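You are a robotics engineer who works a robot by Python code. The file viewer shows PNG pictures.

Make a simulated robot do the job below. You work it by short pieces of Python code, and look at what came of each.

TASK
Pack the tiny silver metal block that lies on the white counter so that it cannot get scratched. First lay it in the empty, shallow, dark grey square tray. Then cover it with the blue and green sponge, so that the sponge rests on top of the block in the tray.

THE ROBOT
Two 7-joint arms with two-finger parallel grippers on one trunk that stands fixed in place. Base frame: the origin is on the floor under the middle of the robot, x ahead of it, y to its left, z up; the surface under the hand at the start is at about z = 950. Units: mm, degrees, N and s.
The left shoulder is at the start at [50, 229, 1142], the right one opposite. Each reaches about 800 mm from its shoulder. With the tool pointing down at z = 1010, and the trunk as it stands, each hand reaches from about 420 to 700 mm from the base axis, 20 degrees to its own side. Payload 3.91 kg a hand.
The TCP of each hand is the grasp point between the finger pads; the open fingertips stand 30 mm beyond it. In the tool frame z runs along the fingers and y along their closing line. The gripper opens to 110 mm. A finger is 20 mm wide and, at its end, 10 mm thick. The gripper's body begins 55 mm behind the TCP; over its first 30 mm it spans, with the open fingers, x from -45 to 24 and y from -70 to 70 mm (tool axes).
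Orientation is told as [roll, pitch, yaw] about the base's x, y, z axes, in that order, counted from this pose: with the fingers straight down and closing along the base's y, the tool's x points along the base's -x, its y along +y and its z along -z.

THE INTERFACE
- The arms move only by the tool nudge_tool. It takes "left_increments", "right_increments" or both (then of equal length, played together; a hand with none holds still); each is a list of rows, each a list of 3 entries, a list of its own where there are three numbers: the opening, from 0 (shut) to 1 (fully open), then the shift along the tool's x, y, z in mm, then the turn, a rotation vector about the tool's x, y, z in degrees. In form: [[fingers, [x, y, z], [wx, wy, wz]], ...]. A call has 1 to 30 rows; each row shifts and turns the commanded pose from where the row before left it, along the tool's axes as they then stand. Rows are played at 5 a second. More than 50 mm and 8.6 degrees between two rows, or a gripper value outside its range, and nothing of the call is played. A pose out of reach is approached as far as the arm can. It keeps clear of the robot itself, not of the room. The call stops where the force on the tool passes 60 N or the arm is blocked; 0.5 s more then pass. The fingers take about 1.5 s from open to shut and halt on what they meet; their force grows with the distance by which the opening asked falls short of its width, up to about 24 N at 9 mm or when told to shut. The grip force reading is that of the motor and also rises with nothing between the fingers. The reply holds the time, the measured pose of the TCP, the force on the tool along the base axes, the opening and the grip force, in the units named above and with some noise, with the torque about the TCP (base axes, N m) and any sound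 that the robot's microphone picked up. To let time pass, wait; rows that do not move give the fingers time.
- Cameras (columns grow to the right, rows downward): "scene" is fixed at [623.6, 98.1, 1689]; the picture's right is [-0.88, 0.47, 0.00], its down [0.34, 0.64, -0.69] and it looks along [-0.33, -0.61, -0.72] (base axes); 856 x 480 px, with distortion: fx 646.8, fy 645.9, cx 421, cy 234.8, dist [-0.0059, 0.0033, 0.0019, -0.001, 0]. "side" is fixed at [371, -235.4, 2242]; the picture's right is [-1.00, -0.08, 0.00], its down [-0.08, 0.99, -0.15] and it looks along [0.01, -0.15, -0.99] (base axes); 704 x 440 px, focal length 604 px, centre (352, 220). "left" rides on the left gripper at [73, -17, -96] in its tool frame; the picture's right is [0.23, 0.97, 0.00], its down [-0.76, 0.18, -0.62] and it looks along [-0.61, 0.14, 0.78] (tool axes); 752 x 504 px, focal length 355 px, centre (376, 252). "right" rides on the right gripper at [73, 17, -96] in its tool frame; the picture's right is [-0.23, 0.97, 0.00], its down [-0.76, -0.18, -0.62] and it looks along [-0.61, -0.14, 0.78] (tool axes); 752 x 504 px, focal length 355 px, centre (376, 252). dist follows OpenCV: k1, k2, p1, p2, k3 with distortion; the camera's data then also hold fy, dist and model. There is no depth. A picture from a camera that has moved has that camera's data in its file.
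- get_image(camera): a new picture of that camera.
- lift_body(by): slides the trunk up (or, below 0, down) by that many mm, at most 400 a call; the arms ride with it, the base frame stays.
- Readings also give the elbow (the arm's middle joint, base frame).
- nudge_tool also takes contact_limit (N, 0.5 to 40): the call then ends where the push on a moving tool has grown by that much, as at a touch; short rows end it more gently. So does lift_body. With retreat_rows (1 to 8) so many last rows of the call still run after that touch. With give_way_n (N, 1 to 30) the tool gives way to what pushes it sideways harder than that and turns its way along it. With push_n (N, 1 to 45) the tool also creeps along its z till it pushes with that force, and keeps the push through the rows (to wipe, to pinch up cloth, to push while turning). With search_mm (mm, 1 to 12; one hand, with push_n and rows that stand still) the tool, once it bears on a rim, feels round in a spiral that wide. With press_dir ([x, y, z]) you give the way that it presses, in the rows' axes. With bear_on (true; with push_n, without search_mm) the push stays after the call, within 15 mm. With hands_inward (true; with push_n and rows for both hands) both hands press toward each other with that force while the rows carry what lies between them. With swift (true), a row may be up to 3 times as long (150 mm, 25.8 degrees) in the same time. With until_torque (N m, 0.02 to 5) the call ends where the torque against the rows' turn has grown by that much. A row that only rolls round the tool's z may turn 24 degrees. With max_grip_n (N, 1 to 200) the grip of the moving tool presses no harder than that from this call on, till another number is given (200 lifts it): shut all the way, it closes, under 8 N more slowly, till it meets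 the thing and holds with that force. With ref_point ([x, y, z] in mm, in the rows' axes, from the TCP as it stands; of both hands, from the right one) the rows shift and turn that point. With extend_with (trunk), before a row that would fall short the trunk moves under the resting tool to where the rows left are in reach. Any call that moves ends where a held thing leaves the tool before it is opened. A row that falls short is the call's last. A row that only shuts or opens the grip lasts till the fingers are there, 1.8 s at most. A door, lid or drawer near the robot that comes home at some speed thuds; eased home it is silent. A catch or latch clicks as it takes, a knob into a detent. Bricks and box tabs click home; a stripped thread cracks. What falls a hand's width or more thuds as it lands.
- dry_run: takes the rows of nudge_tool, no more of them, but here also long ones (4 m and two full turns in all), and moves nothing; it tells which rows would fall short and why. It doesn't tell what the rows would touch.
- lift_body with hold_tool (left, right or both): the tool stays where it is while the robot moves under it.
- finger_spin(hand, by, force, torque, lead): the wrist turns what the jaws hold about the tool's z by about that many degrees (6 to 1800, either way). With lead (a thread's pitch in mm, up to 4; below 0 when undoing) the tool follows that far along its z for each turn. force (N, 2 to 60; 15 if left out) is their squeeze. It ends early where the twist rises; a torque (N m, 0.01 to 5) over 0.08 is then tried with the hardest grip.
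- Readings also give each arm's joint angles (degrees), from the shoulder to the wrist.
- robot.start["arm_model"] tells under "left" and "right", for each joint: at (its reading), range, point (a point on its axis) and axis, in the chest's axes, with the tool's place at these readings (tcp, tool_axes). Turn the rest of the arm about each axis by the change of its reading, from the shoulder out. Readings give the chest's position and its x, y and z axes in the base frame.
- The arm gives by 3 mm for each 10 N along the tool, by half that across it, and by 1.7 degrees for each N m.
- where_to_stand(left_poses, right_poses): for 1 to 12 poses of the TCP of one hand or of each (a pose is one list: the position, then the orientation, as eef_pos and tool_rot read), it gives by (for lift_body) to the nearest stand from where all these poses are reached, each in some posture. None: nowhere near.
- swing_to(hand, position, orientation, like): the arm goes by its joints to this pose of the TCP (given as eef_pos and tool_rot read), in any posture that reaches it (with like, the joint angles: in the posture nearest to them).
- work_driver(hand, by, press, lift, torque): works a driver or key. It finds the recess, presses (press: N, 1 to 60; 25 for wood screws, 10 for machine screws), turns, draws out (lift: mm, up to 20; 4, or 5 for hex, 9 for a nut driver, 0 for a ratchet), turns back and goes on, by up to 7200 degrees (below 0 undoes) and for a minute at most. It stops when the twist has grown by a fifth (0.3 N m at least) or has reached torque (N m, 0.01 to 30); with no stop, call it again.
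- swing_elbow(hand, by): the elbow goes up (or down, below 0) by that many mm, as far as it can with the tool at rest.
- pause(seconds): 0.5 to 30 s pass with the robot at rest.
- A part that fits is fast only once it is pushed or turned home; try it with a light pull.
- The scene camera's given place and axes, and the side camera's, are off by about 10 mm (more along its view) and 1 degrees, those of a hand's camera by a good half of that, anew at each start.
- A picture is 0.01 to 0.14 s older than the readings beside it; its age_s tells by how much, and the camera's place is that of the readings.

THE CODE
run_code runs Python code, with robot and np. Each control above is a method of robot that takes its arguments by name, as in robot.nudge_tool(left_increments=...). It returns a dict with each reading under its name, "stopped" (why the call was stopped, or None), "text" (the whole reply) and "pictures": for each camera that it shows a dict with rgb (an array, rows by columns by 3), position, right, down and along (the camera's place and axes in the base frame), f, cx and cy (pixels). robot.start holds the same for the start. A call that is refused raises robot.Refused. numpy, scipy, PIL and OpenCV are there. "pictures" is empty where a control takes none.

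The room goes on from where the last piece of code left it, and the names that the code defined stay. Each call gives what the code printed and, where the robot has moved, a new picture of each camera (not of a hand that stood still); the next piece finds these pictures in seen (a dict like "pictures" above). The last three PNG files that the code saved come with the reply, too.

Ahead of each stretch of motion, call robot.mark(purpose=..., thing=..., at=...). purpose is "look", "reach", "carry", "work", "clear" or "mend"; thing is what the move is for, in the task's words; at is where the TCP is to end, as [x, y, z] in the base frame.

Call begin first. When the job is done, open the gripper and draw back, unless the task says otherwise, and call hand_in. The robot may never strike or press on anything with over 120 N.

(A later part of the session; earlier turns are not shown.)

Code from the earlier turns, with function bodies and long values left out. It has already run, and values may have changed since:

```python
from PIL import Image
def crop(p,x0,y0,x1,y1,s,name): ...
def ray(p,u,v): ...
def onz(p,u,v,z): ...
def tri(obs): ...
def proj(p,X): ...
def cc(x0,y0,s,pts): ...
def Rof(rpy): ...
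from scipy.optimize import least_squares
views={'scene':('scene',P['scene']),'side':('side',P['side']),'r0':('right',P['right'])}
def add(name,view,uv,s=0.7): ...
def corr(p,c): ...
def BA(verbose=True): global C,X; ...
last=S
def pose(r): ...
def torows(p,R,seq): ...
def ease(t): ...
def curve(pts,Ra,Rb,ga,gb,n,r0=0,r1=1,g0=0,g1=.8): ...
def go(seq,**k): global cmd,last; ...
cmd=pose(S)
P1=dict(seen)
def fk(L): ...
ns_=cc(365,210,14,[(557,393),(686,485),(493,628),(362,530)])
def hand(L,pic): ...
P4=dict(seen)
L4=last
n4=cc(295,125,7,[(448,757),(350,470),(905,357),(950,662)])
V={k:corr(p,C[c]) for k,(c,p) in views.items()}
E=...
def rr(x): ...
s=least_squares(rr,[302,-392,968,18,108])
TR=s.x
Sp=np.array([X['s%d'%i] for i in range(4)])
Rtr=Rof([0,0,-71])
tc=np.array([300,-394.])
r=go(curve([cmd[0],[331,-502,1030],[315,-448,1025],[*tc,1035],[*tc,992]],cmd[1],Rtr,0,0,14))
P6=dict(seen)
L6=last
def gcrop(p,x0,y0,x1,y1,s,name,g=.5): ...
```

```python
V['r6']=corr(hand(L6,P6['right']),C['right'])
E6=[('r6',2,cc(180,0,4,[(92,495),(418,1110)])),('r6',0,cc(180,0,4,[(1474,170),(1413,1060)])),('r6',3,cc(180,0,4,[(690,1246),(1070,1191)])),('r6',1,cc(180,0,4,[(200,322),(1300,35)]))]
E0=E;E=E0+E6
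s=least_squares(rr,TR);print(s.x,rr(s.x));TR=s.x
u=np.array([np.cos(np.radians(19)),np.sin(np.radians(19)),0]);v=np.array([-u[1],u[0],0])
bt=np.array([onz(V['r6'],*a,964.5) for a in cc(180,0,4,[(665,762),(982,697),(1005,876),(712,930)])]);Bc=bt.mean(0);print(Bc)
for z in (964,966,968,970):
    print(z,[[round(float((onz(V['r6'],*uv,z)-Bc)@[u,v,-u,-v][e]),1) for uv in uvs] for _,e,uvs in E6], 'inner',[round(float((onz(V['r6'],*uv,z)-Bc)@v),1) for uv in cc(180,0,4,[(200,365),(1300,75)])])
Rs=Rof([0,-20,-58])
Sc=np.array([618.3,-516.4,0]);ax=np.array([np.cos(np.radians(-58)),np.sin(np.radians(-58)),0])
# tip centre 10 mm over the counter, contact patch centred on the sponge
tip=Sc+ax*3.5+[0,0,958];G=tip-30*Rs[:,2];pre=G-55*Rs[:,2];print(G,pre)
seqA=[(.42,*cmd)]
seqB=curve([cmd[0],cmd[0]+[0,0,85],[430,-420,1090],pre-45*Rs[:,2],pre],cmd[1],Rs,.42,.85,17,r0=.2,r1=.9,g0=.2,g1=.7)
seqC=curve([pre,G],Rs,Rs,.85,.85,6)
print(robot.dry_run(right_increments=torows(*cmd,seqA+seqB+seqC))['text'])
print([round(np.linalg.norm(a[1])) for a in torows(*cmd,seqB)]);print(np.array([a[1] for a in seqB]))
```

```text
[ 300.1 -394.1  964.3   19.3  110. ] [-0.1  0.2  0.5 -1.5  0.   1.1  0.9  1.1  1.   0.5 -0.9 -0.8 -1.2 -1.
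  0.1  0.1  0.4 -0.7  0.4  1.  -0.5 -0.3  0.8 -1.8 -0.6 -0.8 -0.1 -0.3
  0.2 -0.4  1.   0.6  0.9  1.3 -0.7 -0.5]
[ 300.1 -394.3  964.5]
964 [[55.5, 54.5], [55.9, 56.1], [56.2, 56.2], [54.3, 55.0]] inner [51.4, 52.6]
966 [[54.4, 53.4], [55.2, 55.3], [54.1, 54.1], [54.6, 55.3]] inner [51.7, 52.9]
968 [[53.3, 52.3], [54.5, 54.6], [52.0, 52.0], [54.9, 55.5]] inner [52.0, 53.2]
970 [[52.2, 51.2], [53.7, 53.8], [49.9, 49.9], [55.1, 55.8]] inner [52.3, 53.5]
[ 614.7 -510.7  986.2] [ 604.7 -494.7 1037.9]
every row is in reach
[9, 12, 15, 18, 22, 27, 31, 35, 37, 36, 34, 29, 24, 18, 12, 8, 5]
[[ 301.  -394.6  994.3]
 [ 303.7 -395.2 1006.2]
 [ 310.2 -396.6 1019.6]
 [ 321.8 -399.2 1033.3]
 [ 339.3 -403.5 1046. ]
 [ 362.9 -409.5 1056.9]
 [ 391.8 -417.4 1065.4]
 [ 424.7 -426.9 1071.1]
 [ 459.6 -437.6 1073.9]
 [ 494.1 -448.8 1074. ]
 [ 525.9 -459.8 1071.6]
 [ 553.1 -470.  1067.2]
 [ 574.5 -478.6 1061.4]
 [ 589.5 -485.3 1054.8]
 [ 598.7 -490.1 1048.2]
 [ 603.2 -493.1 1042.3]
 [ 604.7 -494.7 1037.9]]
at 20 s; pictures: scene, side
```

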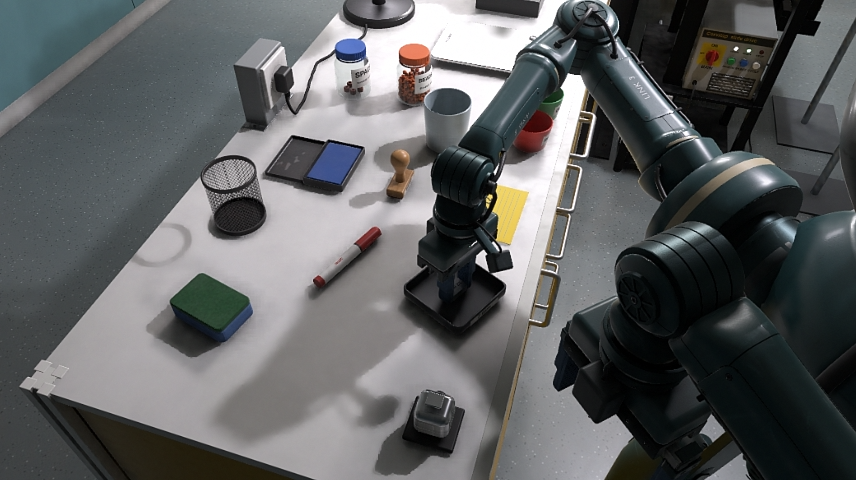

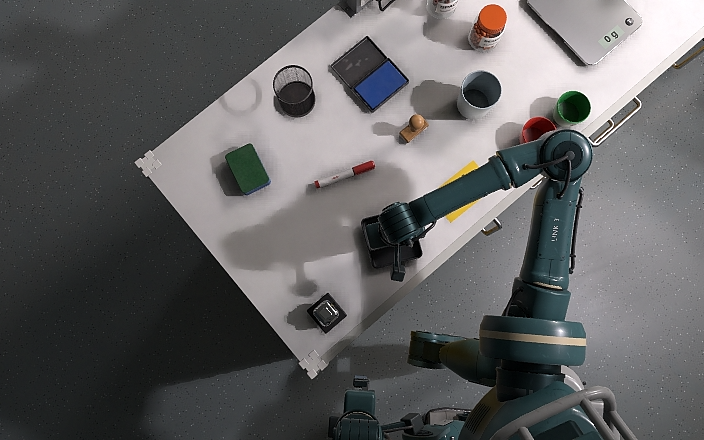

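```python
robot.mark(purpose='clear',thing='tiny silver metal block',at=cmd[0].round().tolist())
go(seqA)
robot.mark(purpose='reach',thing='blue and green sponge',at=G.round().tolist())
go(seqB);
```

```text
time: 20.1
right_eef_pos: [300.4, -394.5, 985.4]
right_tool_rot: [0.0, 0.5, -71.3]
right_force: [-0.8, -1.1, -0.9]
right_mean force: [-0.05, -0.09, 0.13]
right_wrist_torque: [-0.04, 0.05, 0.05]
right_grip_width: 46.1
right_grasp_force: 0.0
right_joint angles: [22.3, 107.3, -24.4, 128.3, -77.7, 79.1, -78.6]
right_elbow: [33.8, -524.8, 1227.2]
right joints allow a turn about the tool's z of: [270.0, -90.0]
trunk travel left (down, up): [-362.0, 141.0]
chest position: [-0.1, 0.6, 1141.1]
chest axes: [[1.0, 0.0, 0.0], [0.0, 1.0, 0.0], [0.0, 0.0, 1.0]]
stopped None
time: 23.9
right_eef_pos: [605.2, -493.9, 1036.5]
right_tool_rot: [-0.2, -20.0, -57.8]
right_force: [0.1, -0.6, -0.3]
right_wrist_torque: [0.01, -0.03, -0.01]
right_grip_width: 93.6
right_grasp_force: 0.1
right_joint angles: [-58.9, 142.7, 31.6, 51.6, -64.5, 68.5, -120.1]
right_elbow: [274.7, -408.5, 1259.1]
right joints allow a turn about the tool's z of: [290.0, -50.0]
trunk travel left (down, up): [-362.0, 141.0]
chest position: [-0.1, 0.6, 1141.1]
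chest axes: [[1.0, 0.0, 0.0], [0.0, 1.0, 0.0], [0.0, 0.0, 1.0]]
stopped None
at 24 s; pictures: scene, right, side
```

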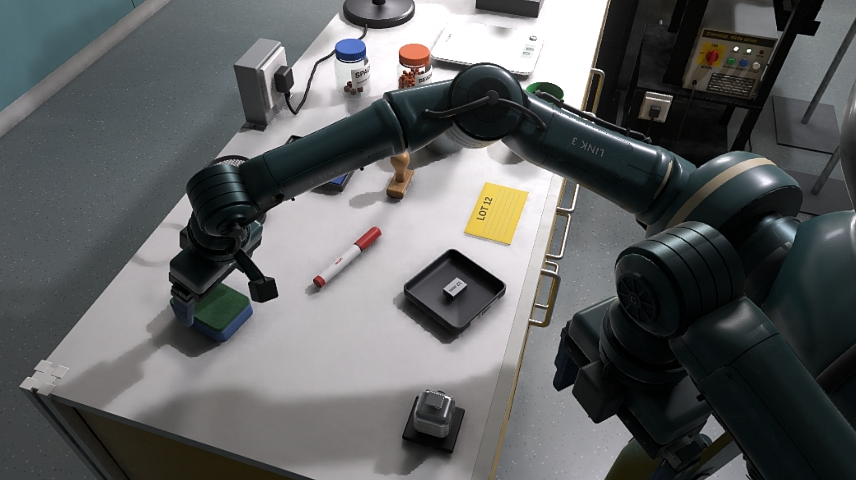

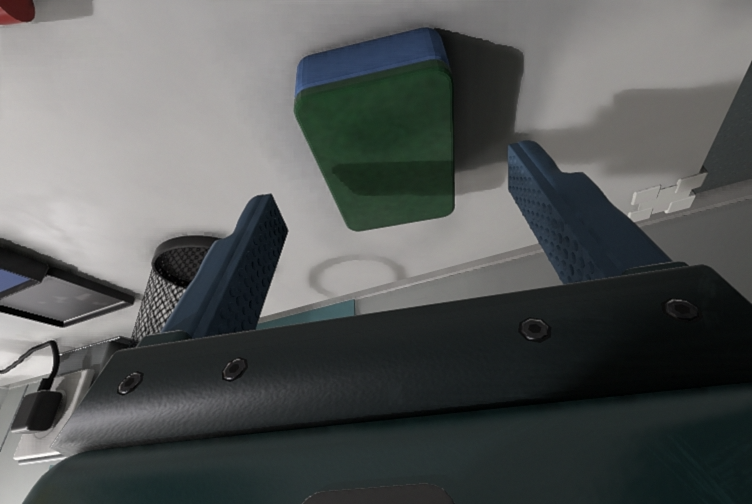

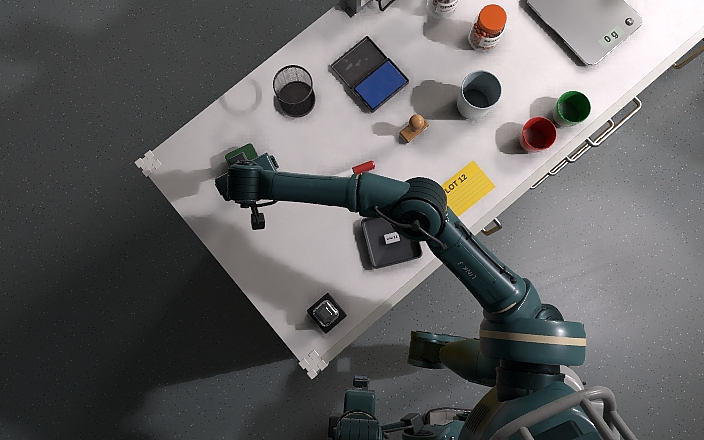

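```python
P7=dict(seen);L7=last
V['r7']=corr(hand(L7,P7['right']),C['right'])
gcrop(P7['right'],270,10,480,250,5,'a.png',.7)
gcrop(P7['scene'],390,235,520,345,8,'b.png',.8)
for i in range(4): print((proj(V['r7'],X['s%d'%i])+.5-[270,10])*5)
print(fk(L7))
```

```text
[ 396.4 1110.5]
[ 83.5 437.5]
[912.6 243. ]
[ 928.  1015.6]
(array([ 605.5, -493.3, 1035.8]), array([ -0.3, -20.1, -57.7]))
at 24 s; pictures: a.png, b.png
```

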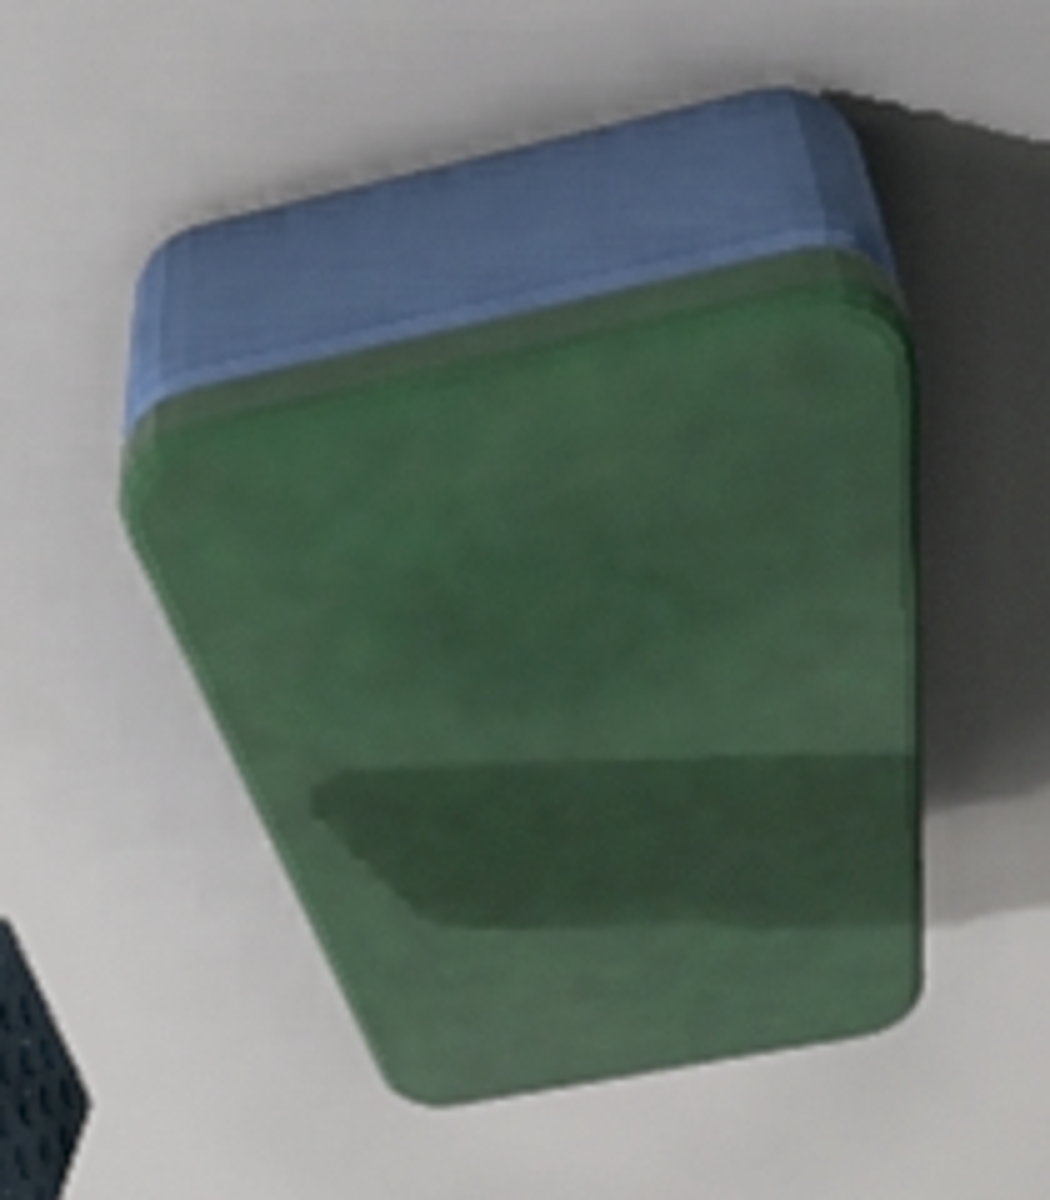

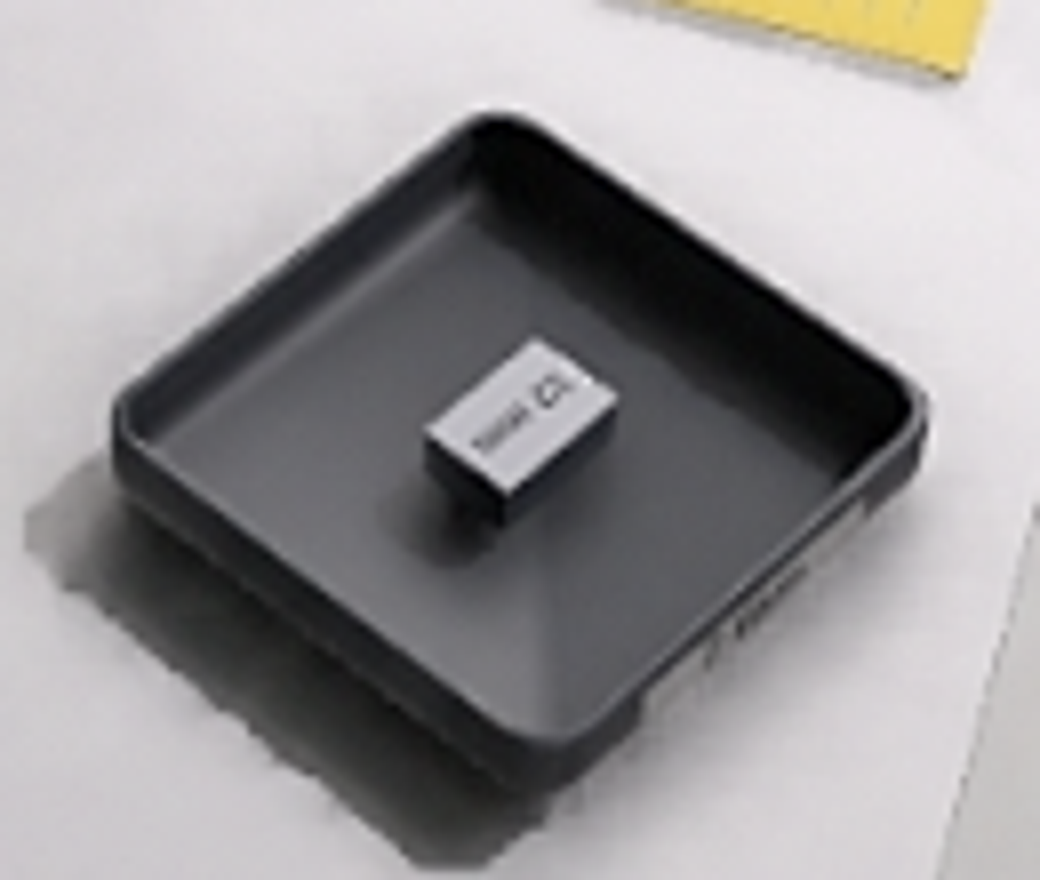

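```python
ay=np.array([-ax[1],ax[0],0])
def loc(uv,z,vw='r7'):
    q=onz(V[vw],*uv,z)-Sc;return (round(float(q@ax),1),round(float(q@ay),1))
ed={'left':[(125,522),(385,1075)],'right':[(918,370),(922,985)],'far':[(460,1105),(875,1033)],'neartop':[(190,432),(810,290)]}
for z in (974,976,978):
    print(z,{k:[loc(uv,z) for uv in cc(270,10,5,p_)] for k,p_ in ed.items()})
print('bottom',[loc(uv,950) for uv in cc(270,10,5,[(195,225),(760,88)])])
```

```text
974 {'left': [(-36.3, -33.4), (46.0, -33.5)], 'right': [(-34.2, 33.3), (46.6, 32.4)], 'far': [(54.9, -26.1), (54.6, 26.5)], 'neartop': [(-43.0, -25.1), (-43.0, 25.2)]}
976 {'left': [(-37.7, -32.7), (43.4, -32.8)], 'right': [(-35.6, 33.0), (44.0, 32.1)], 'far': [(52.1, -25.5), (51.8, 26.3)], 'neartop': [(-44.3, -24.5), (-44.3, 25.0)]}
978 {'left': [(-39.1, -32.0), (40.7, -32.1)], 'right': [(-37.0, 32.6), (41.3, 31.8)], 'far': [(49.3, -25.0), (49.1, 26.1)], 'neartop': [(-45.5, -24.0), (-45.5, 24.8)]}
bottom [(-46.3, -24.3), (-46.2, 24.7)]
at 24 s; pictures: none, as the robot has not moved
```

```python
Sc=Sc+1.7*ax
tip=Sc+ax*3.5+[0,0,958];G=tip-30*Rs[:,2]
seqC=curve([cmd[0],G],Rs,Rs,.85,.8,6)
t=robot.dry_run(right_increments=torows(*cmd,seqC))['text'];print(t)
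if t.startswith('every'):
    robot.mark(purpose='reach',thing='blue and green sponge',at=G.round().tolist())
    r=go(seqC)
    if r['stopped'] is None and np.linalg.norm(pose(r)[0]-G)<4:
        go([(55/110,*cmd)])
print(G,fk(last))
```

```text
every row is in reach
time: 25.6
right_eef_pos: [615.3, -510.2, 985.0]
right_tool_rot: [-0.3, -20.0, -57.8]
right_force: [-0.3, -0.2, -0.4]
right_wrist_torque: [-0.05, -0.04, -0.04]
right_grip_width: 87.5
right_grasp_force: 0.1
right_joint angles: [-66.6, 144.1, 29.5, 45.3, -60.0, 63.1, -123.6]
right_elbow: [295.3, -403.3, 1222.9]
right joints allow a turn about the tool's z of: [290.0, -50.0]
trunk travel left (down, up): [-362.0, 141.0]
chest position: [-0.1, 0.7, 1141.2]
chest axes: [[1.0, 0.0, 0.0], [0.0, 1.0, -0.0001], [0.0, 0.0001, 1.0]]
stopped None
time: 26.3
right_eef_pos: [615.3, -511.1, 985.3]
right_tool_rot: [-0.2, -20.0, -57.8]
right_force: [-0.5, 0.4, -0.5]
right_mean force: [0.07, 0.13, 0.31]
right_wrist_torque: [-0.02, 0.03, 0.0]
right_grip_width: 56.1
right_grasp_force: 4.9
right_joint angles: [-66.6, 144.0, 29.5, 45.3, -60.0, 63.1, -123.6]
right_elbow: [293.7, -401.0, 1227.7]
right joints allow a turn about the tool's z of: [290.0, -50.0]
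trunk travel left (down, up): [-362.0, 141.0]
chest position: [-0.1, 0.6, 1141.2]
chest axes: [[1.0, 0.0, 0.0], [0.0, 1.0, 0.0], [0.0, 0.0, 1.0]]
stopped None
[ 615.6 -512.1  986.2] (array([ 615.1, -511.1,  984.6]), array([ -0.3, -20. , -57.8]))
at 26 s; pictures: scene, right, side
```

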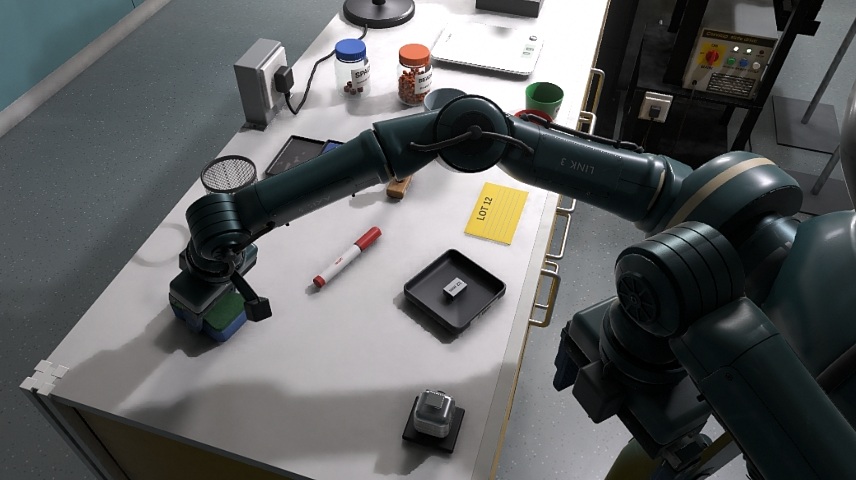

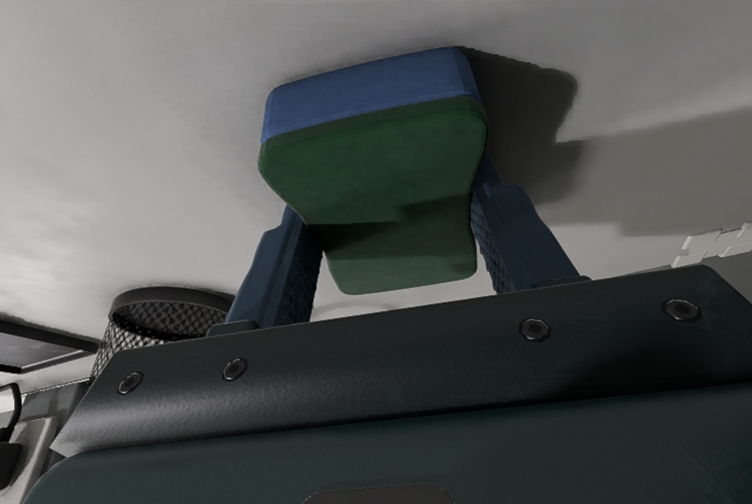

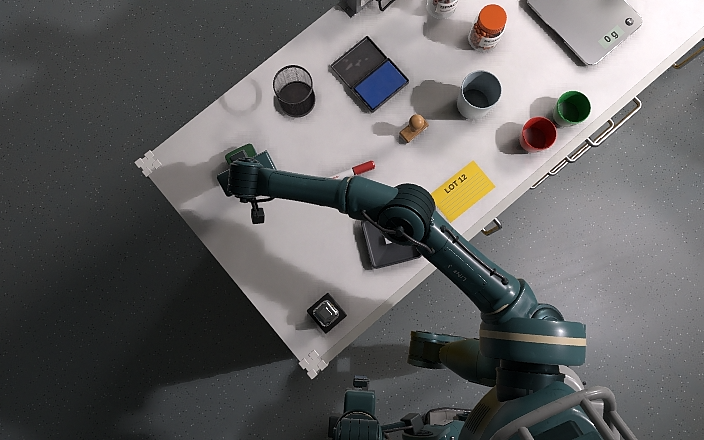

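```python
P8=dict(seen);L8=last
p8=(pose(L8)[0]+fk(L8)[0])/2;R8=pose(L8)[1]
off=R8.T@(Sc+[0,0,948.3]-p8);print(off)
Rp=Rof([0,-20,-70.6])
F=np.array([Bc[0],Bc[1],964.5])-Rp@off;print(F)
gs=49/110
H=F+[0,0,20]
seq=curve([cmd[0],cmd[0]+[-8,8,65],[450,-445,1045],H+[5,-2,50],H],Rs,Rp,gs,gs,20,r0=.2,r1=.85)
t=robot.dry_run(right_increments=torows(*cmd,seq+[(gs,F,Rp)]))['text'];print(t)
if t.startswith('every'):
    robot.mark(purpose='carry',thing='blue and green sponge',at=F.round().tolist())
    go(seq)
print(fk(last))
```

```text
[ 5.2 -0.1 37.1]
[ 297.6 -386.9 1001.2]
every row is in reach
time: 30.8
right_eef_pos: [296.4, -385.5, 1021.0]
right_tool_rot: [-0.1, -20.0, -70.3]
right_force: [0.4, 0.0, -1.0]
right_wrist_torque: [-0.02, 0.0, 0.01]
right_grip_width: 50.4
right_grasp_force: 5.2
right_joint angles: [7.4, 121.5, -6.5, 139.1, -86.2, 76.5, -63.1]
right_elbow: [46.7, -494.9, 1303.6]
right joints allow a turn about the tool's z of: [240.0, -110.0]
trunk travel left (down, up): [-362.0, 141.0]
chest position: [-0.1, 0.6, 1141.3]
chest axes: [[1.0, 0.0, 0.0], [0.0, 1.0, 0.0], [0.0, 0.0, 1.0]]
stopped None
(array([ 296.4, -385.6, 1020.2]), array([ -0. , -20.1, -70.3]))
at 31 s; pictures: scene, right, side
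```

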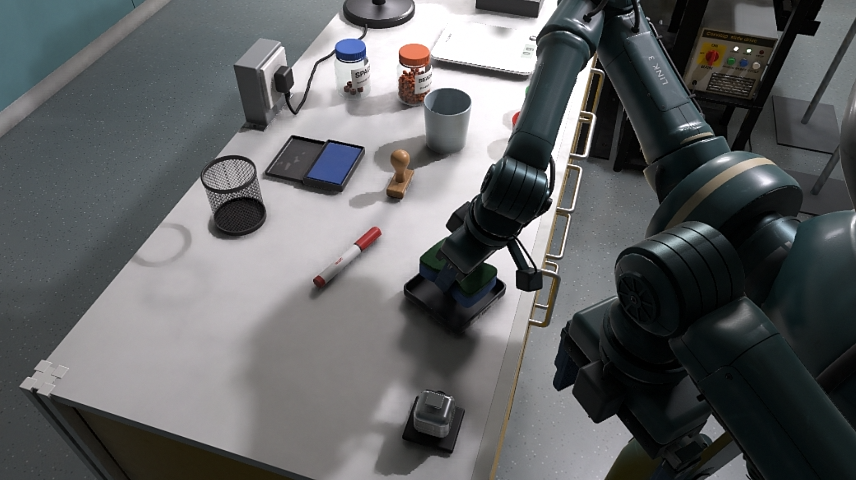

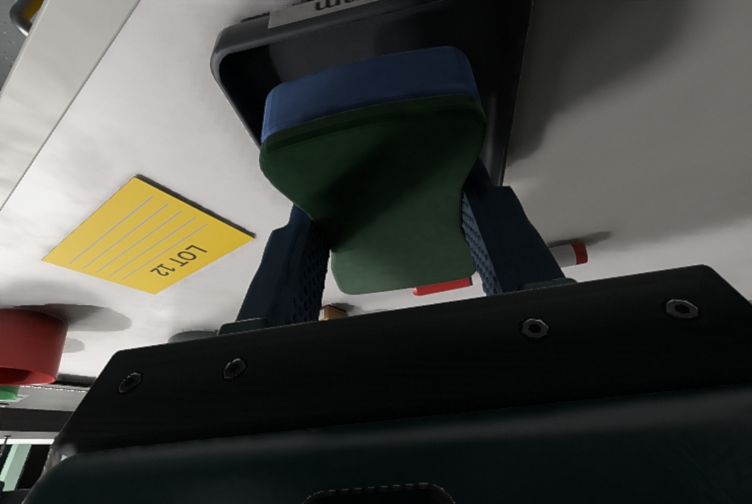

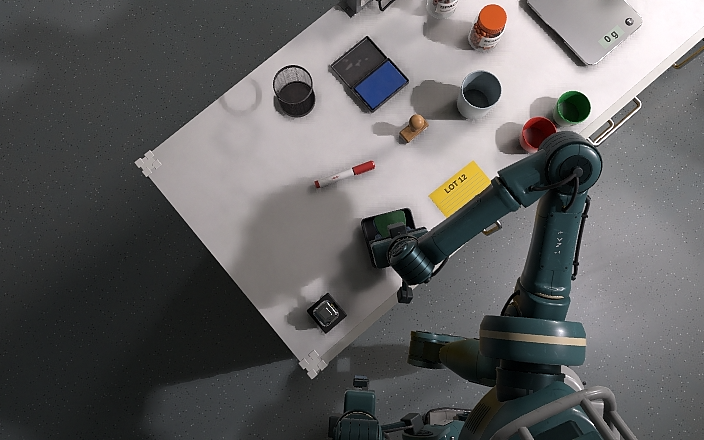

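```python
P9=dict(seen);L9=last
F2=F+[1.2,-1.4,0]
robot.mark(purpose='carry',thing='blue and green sponge',at=F.round().tolist())
go([(gs,F2+[0,0,dz],Rp) for dz in (16,12,8.5,6,4,2.5,1.5,.5,0)],contact_limit=2.5)
print(fk(last))
```

```text
time: 33.0
right_eef_pos: [298.8, -387.3, 1000.4]
right_tool_rot: [-0.1, -20.1, -70.2]
right_force: [-0.1, 0.5, 1.0]
right_wrist_torque: [0.0, -0.02, -0.01]
right_grip_width: 50.4
right_grasp_force: 5.6
right_joint angles: [3.8, 120.0, -7.3, 139.5, -90.5, 74.8, -60.8]
right_elbow: [57.9, -501.5, 1295.1]
right joints allow a turn about the tool's z of: [230.0, -110.0]
trunk travel left (down, up): [-362.0, 141.0]
chest position: [-0.1, 0.7, 1141.3]
chest axes: [[1.0, 0.0, 0.0], [0.0, 1.0, -0.0001], [0.0, 0.0001, 1.0]]
stopped None
(array([ 298. , -386.1,  999.9]), array([ -0. , -20. , -70.2]))
at 33 s; pictures: scene, right, side
```

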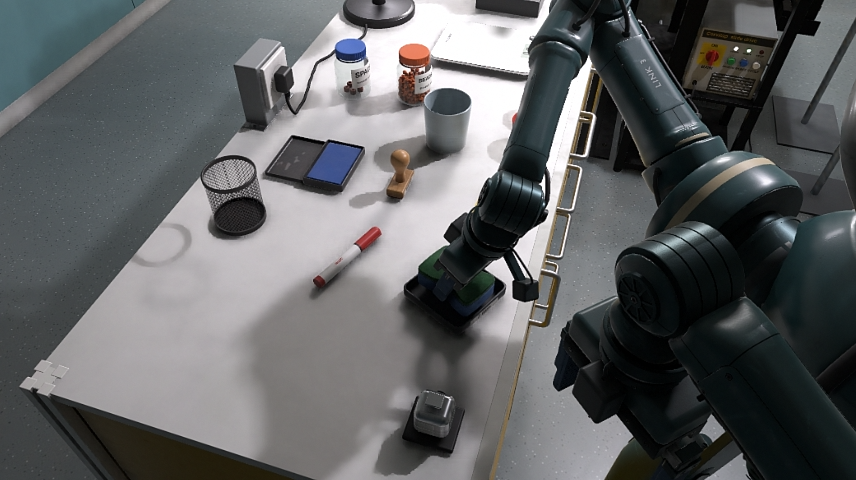

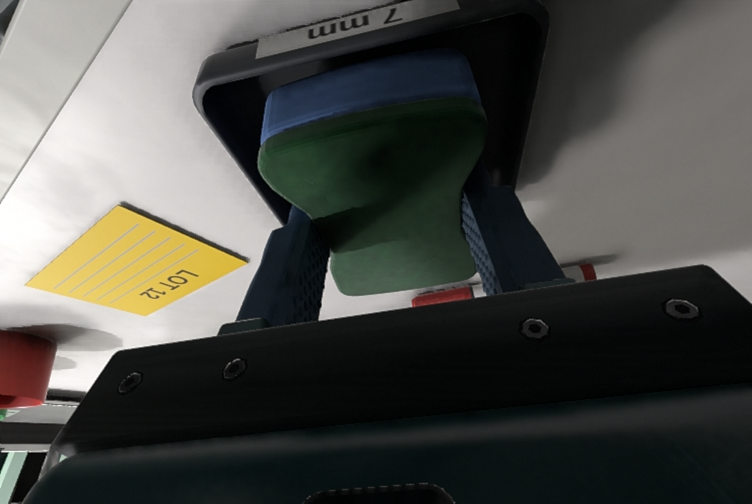

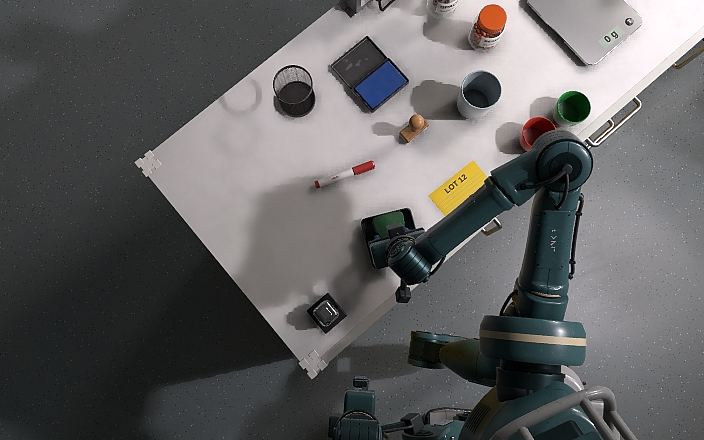

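```python
P10=dict(seen);L10=last
go_=80/110
up=cmd[0]+[12,-8,115]
seq=[(g_/110,*cmd) for g_ in (57,65,73,80)]+curve([cmd[0],cmd[0]+[0,0,55],up],Rp,Rp,go_,1,8,g0=.3,g1=.9)
t=robot.dry_run(right_increments=torows(*cmd,seq))['text'];print(t)
if t.startswith('every'):
    robot.mark(purpose='clear',thing='blue and green sponge',at=up.round().tolist())
    r=go(seq)
    N={k:robot.get_image(camera=k)['pictures'][k] for k in('scene','right','side')}
    gcrop(N['scene'],390,235,520,345,8,'a.png',.6)
    gcrop(N['right'],230,0,530,220,4,'b.png',.6)
    gcrop(P1['scene'],440,0,580,60,8,'c.png',.7)
    print(onz(V['scene'],508,10,950))
```

```text
every row is in reach
time: 36.7
right_eef_pos: [311.1, -396.2, 1115.7]
right_tool_rot: [0.0, -20.0, -70.6]
right_force: [-0.3, 0.1, -0.3]
right_wrist_torque: [-0.01, -0.03, 0.04]
right_grip_width: 108.6
right_grasp_force: 0.0
right_joint angles: [13.4, 126.6, 2.5, 128.2, -70.7, 86.0, -75.7]
right_elbow: [27.7, -476.2, 1324.9]
right joints allow a turn about the tool's z of: [250.0, -100.0]
trunk travel left (down, up): [-362.0, 141.0]
chest position: [-0.1, 0.6, 1141.2]
chest axes: [[1.0, 0.0, 0.0], [0.0, 1.0, 0.0], [0.0, 0.0, 1.0]]
stopped None
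[ -228.4 -1080.    950. ]
at 37 s; pictures: scene, right, side, a.png, b.png, c.png
```

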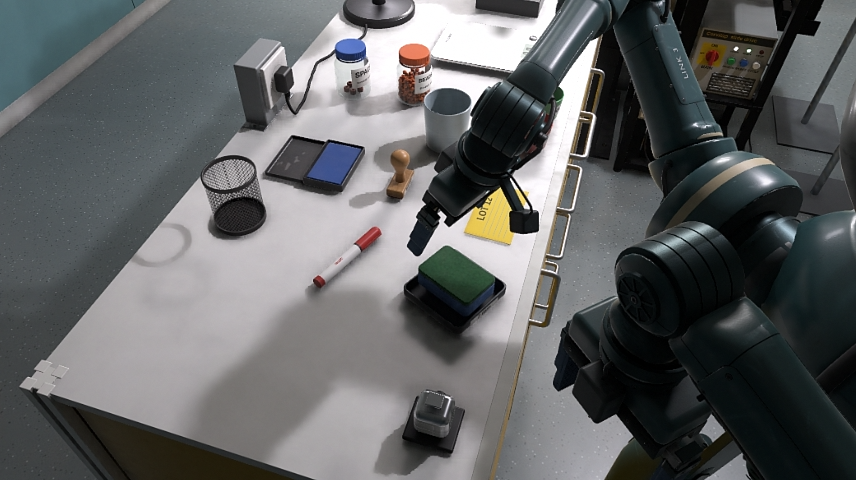

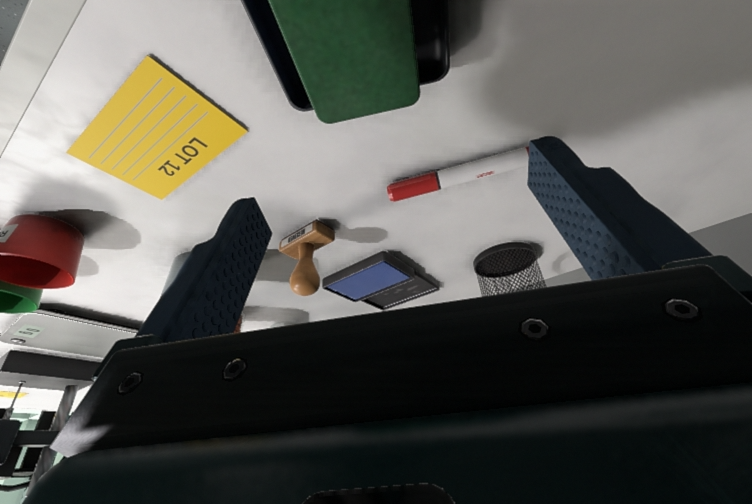

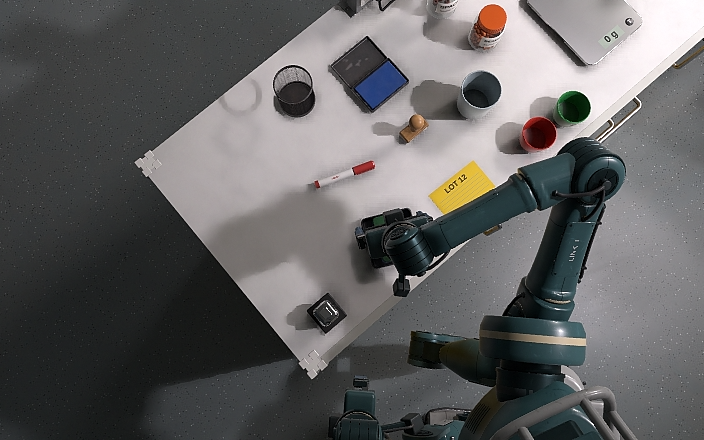

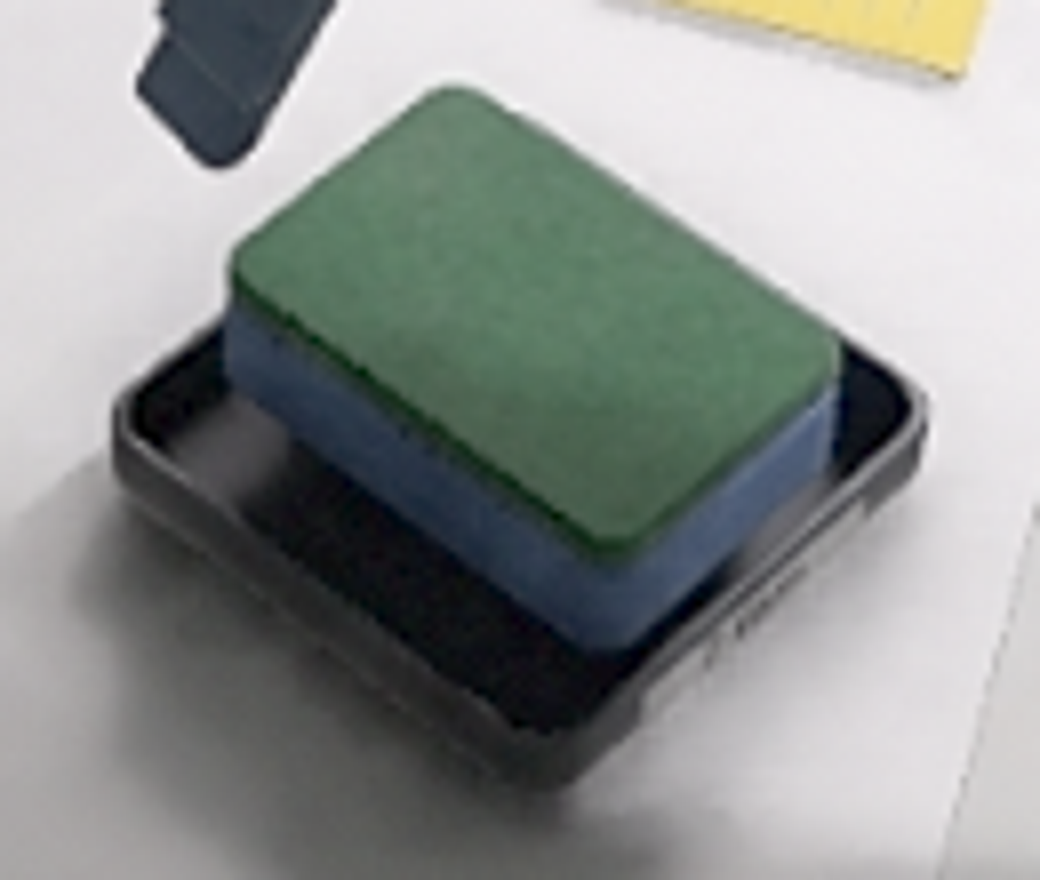

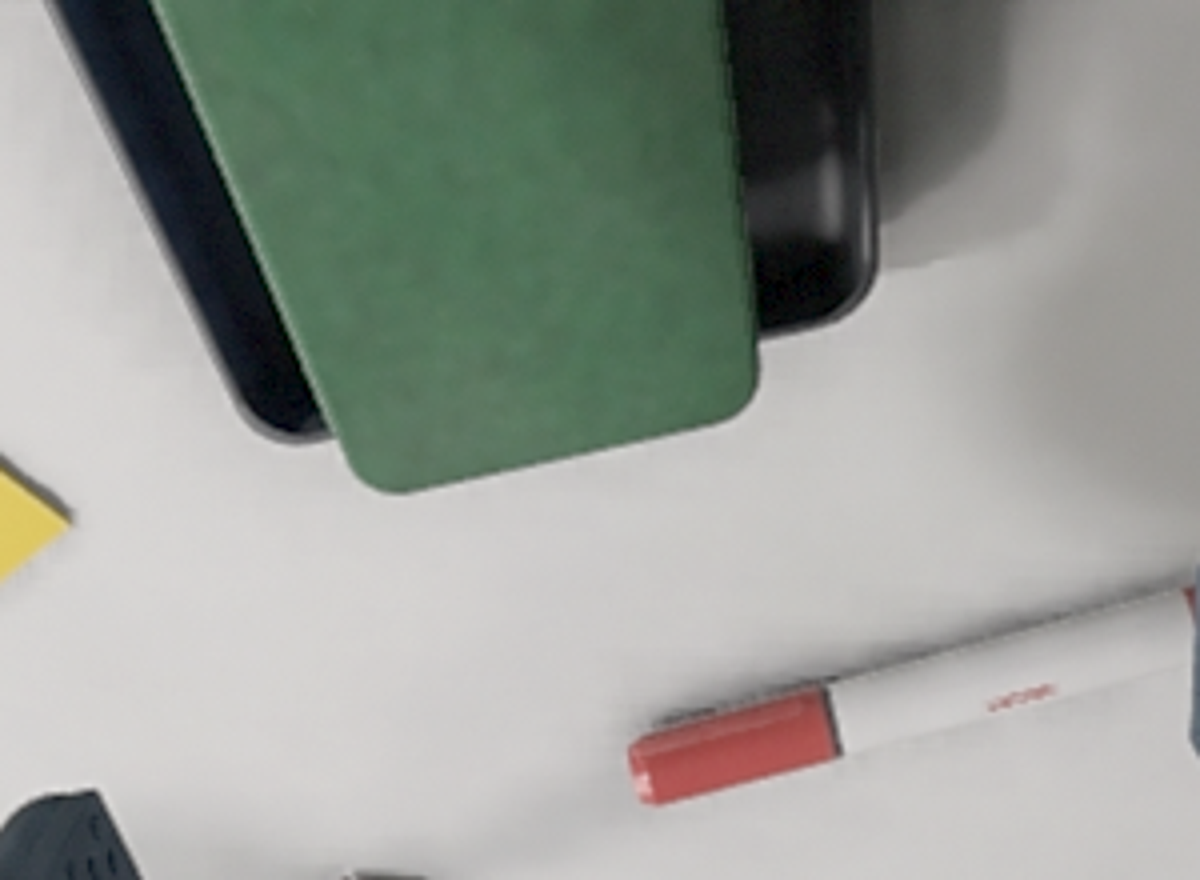

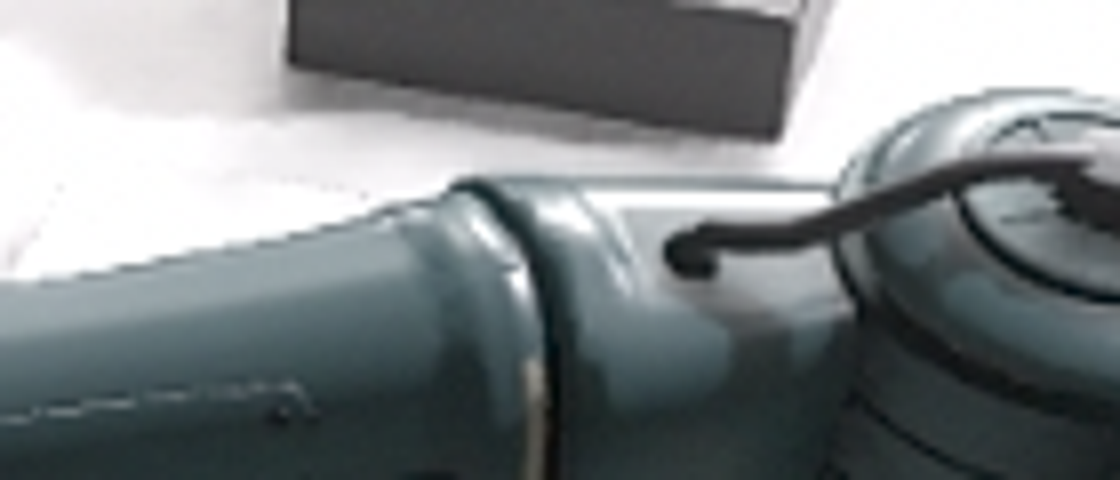

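```python
fs=cc(390,235,8,[(452,68),(858,352),(620,560),(212,258)])
Q=np.array([onz(V['scene'],*a,993.5) for a in fs]);print(Q,Q.mean(0),Bc,[round(np.linalg.norm(Q[i]-Q[i-1]),1) for i in range(4)])
h=corr(hand(last,N['right']),C['right'])
for a,b in zip((fs[0],fs[3]),cc(230,0,4,[(366,503),(762,413)])): print(tri([(V['scene'],*a),(h,*b)]),(onz(h,*b,993.5)-Bc)@np.array([u,v]).T)
```

```text
[[ 284.4 -450.3  993.5]
 [ 253.7 -359.3  993.5]
 [ 313.2 -338.7  993.5]
 [ 344.1 -429.2  993.5]] [ 298.9 -394.4  993.5] [ 300.1 -394.3  964.5] [np.float64(63.4), np.float64(96.0), np.float64(63.0), np.float64(95.6)]
(array([ 285.5, -448.3,  995.8]), [0.1, 0.1]) [-32.  -47.8]
(array([ 345. , -427.2,  995.6]), [0.3, 0.3]) [ 31.9 -46.9]
at 37 s; pictures: none, as the robot has not moved
```

Request:
hand_in()

```text
Handed in.
```

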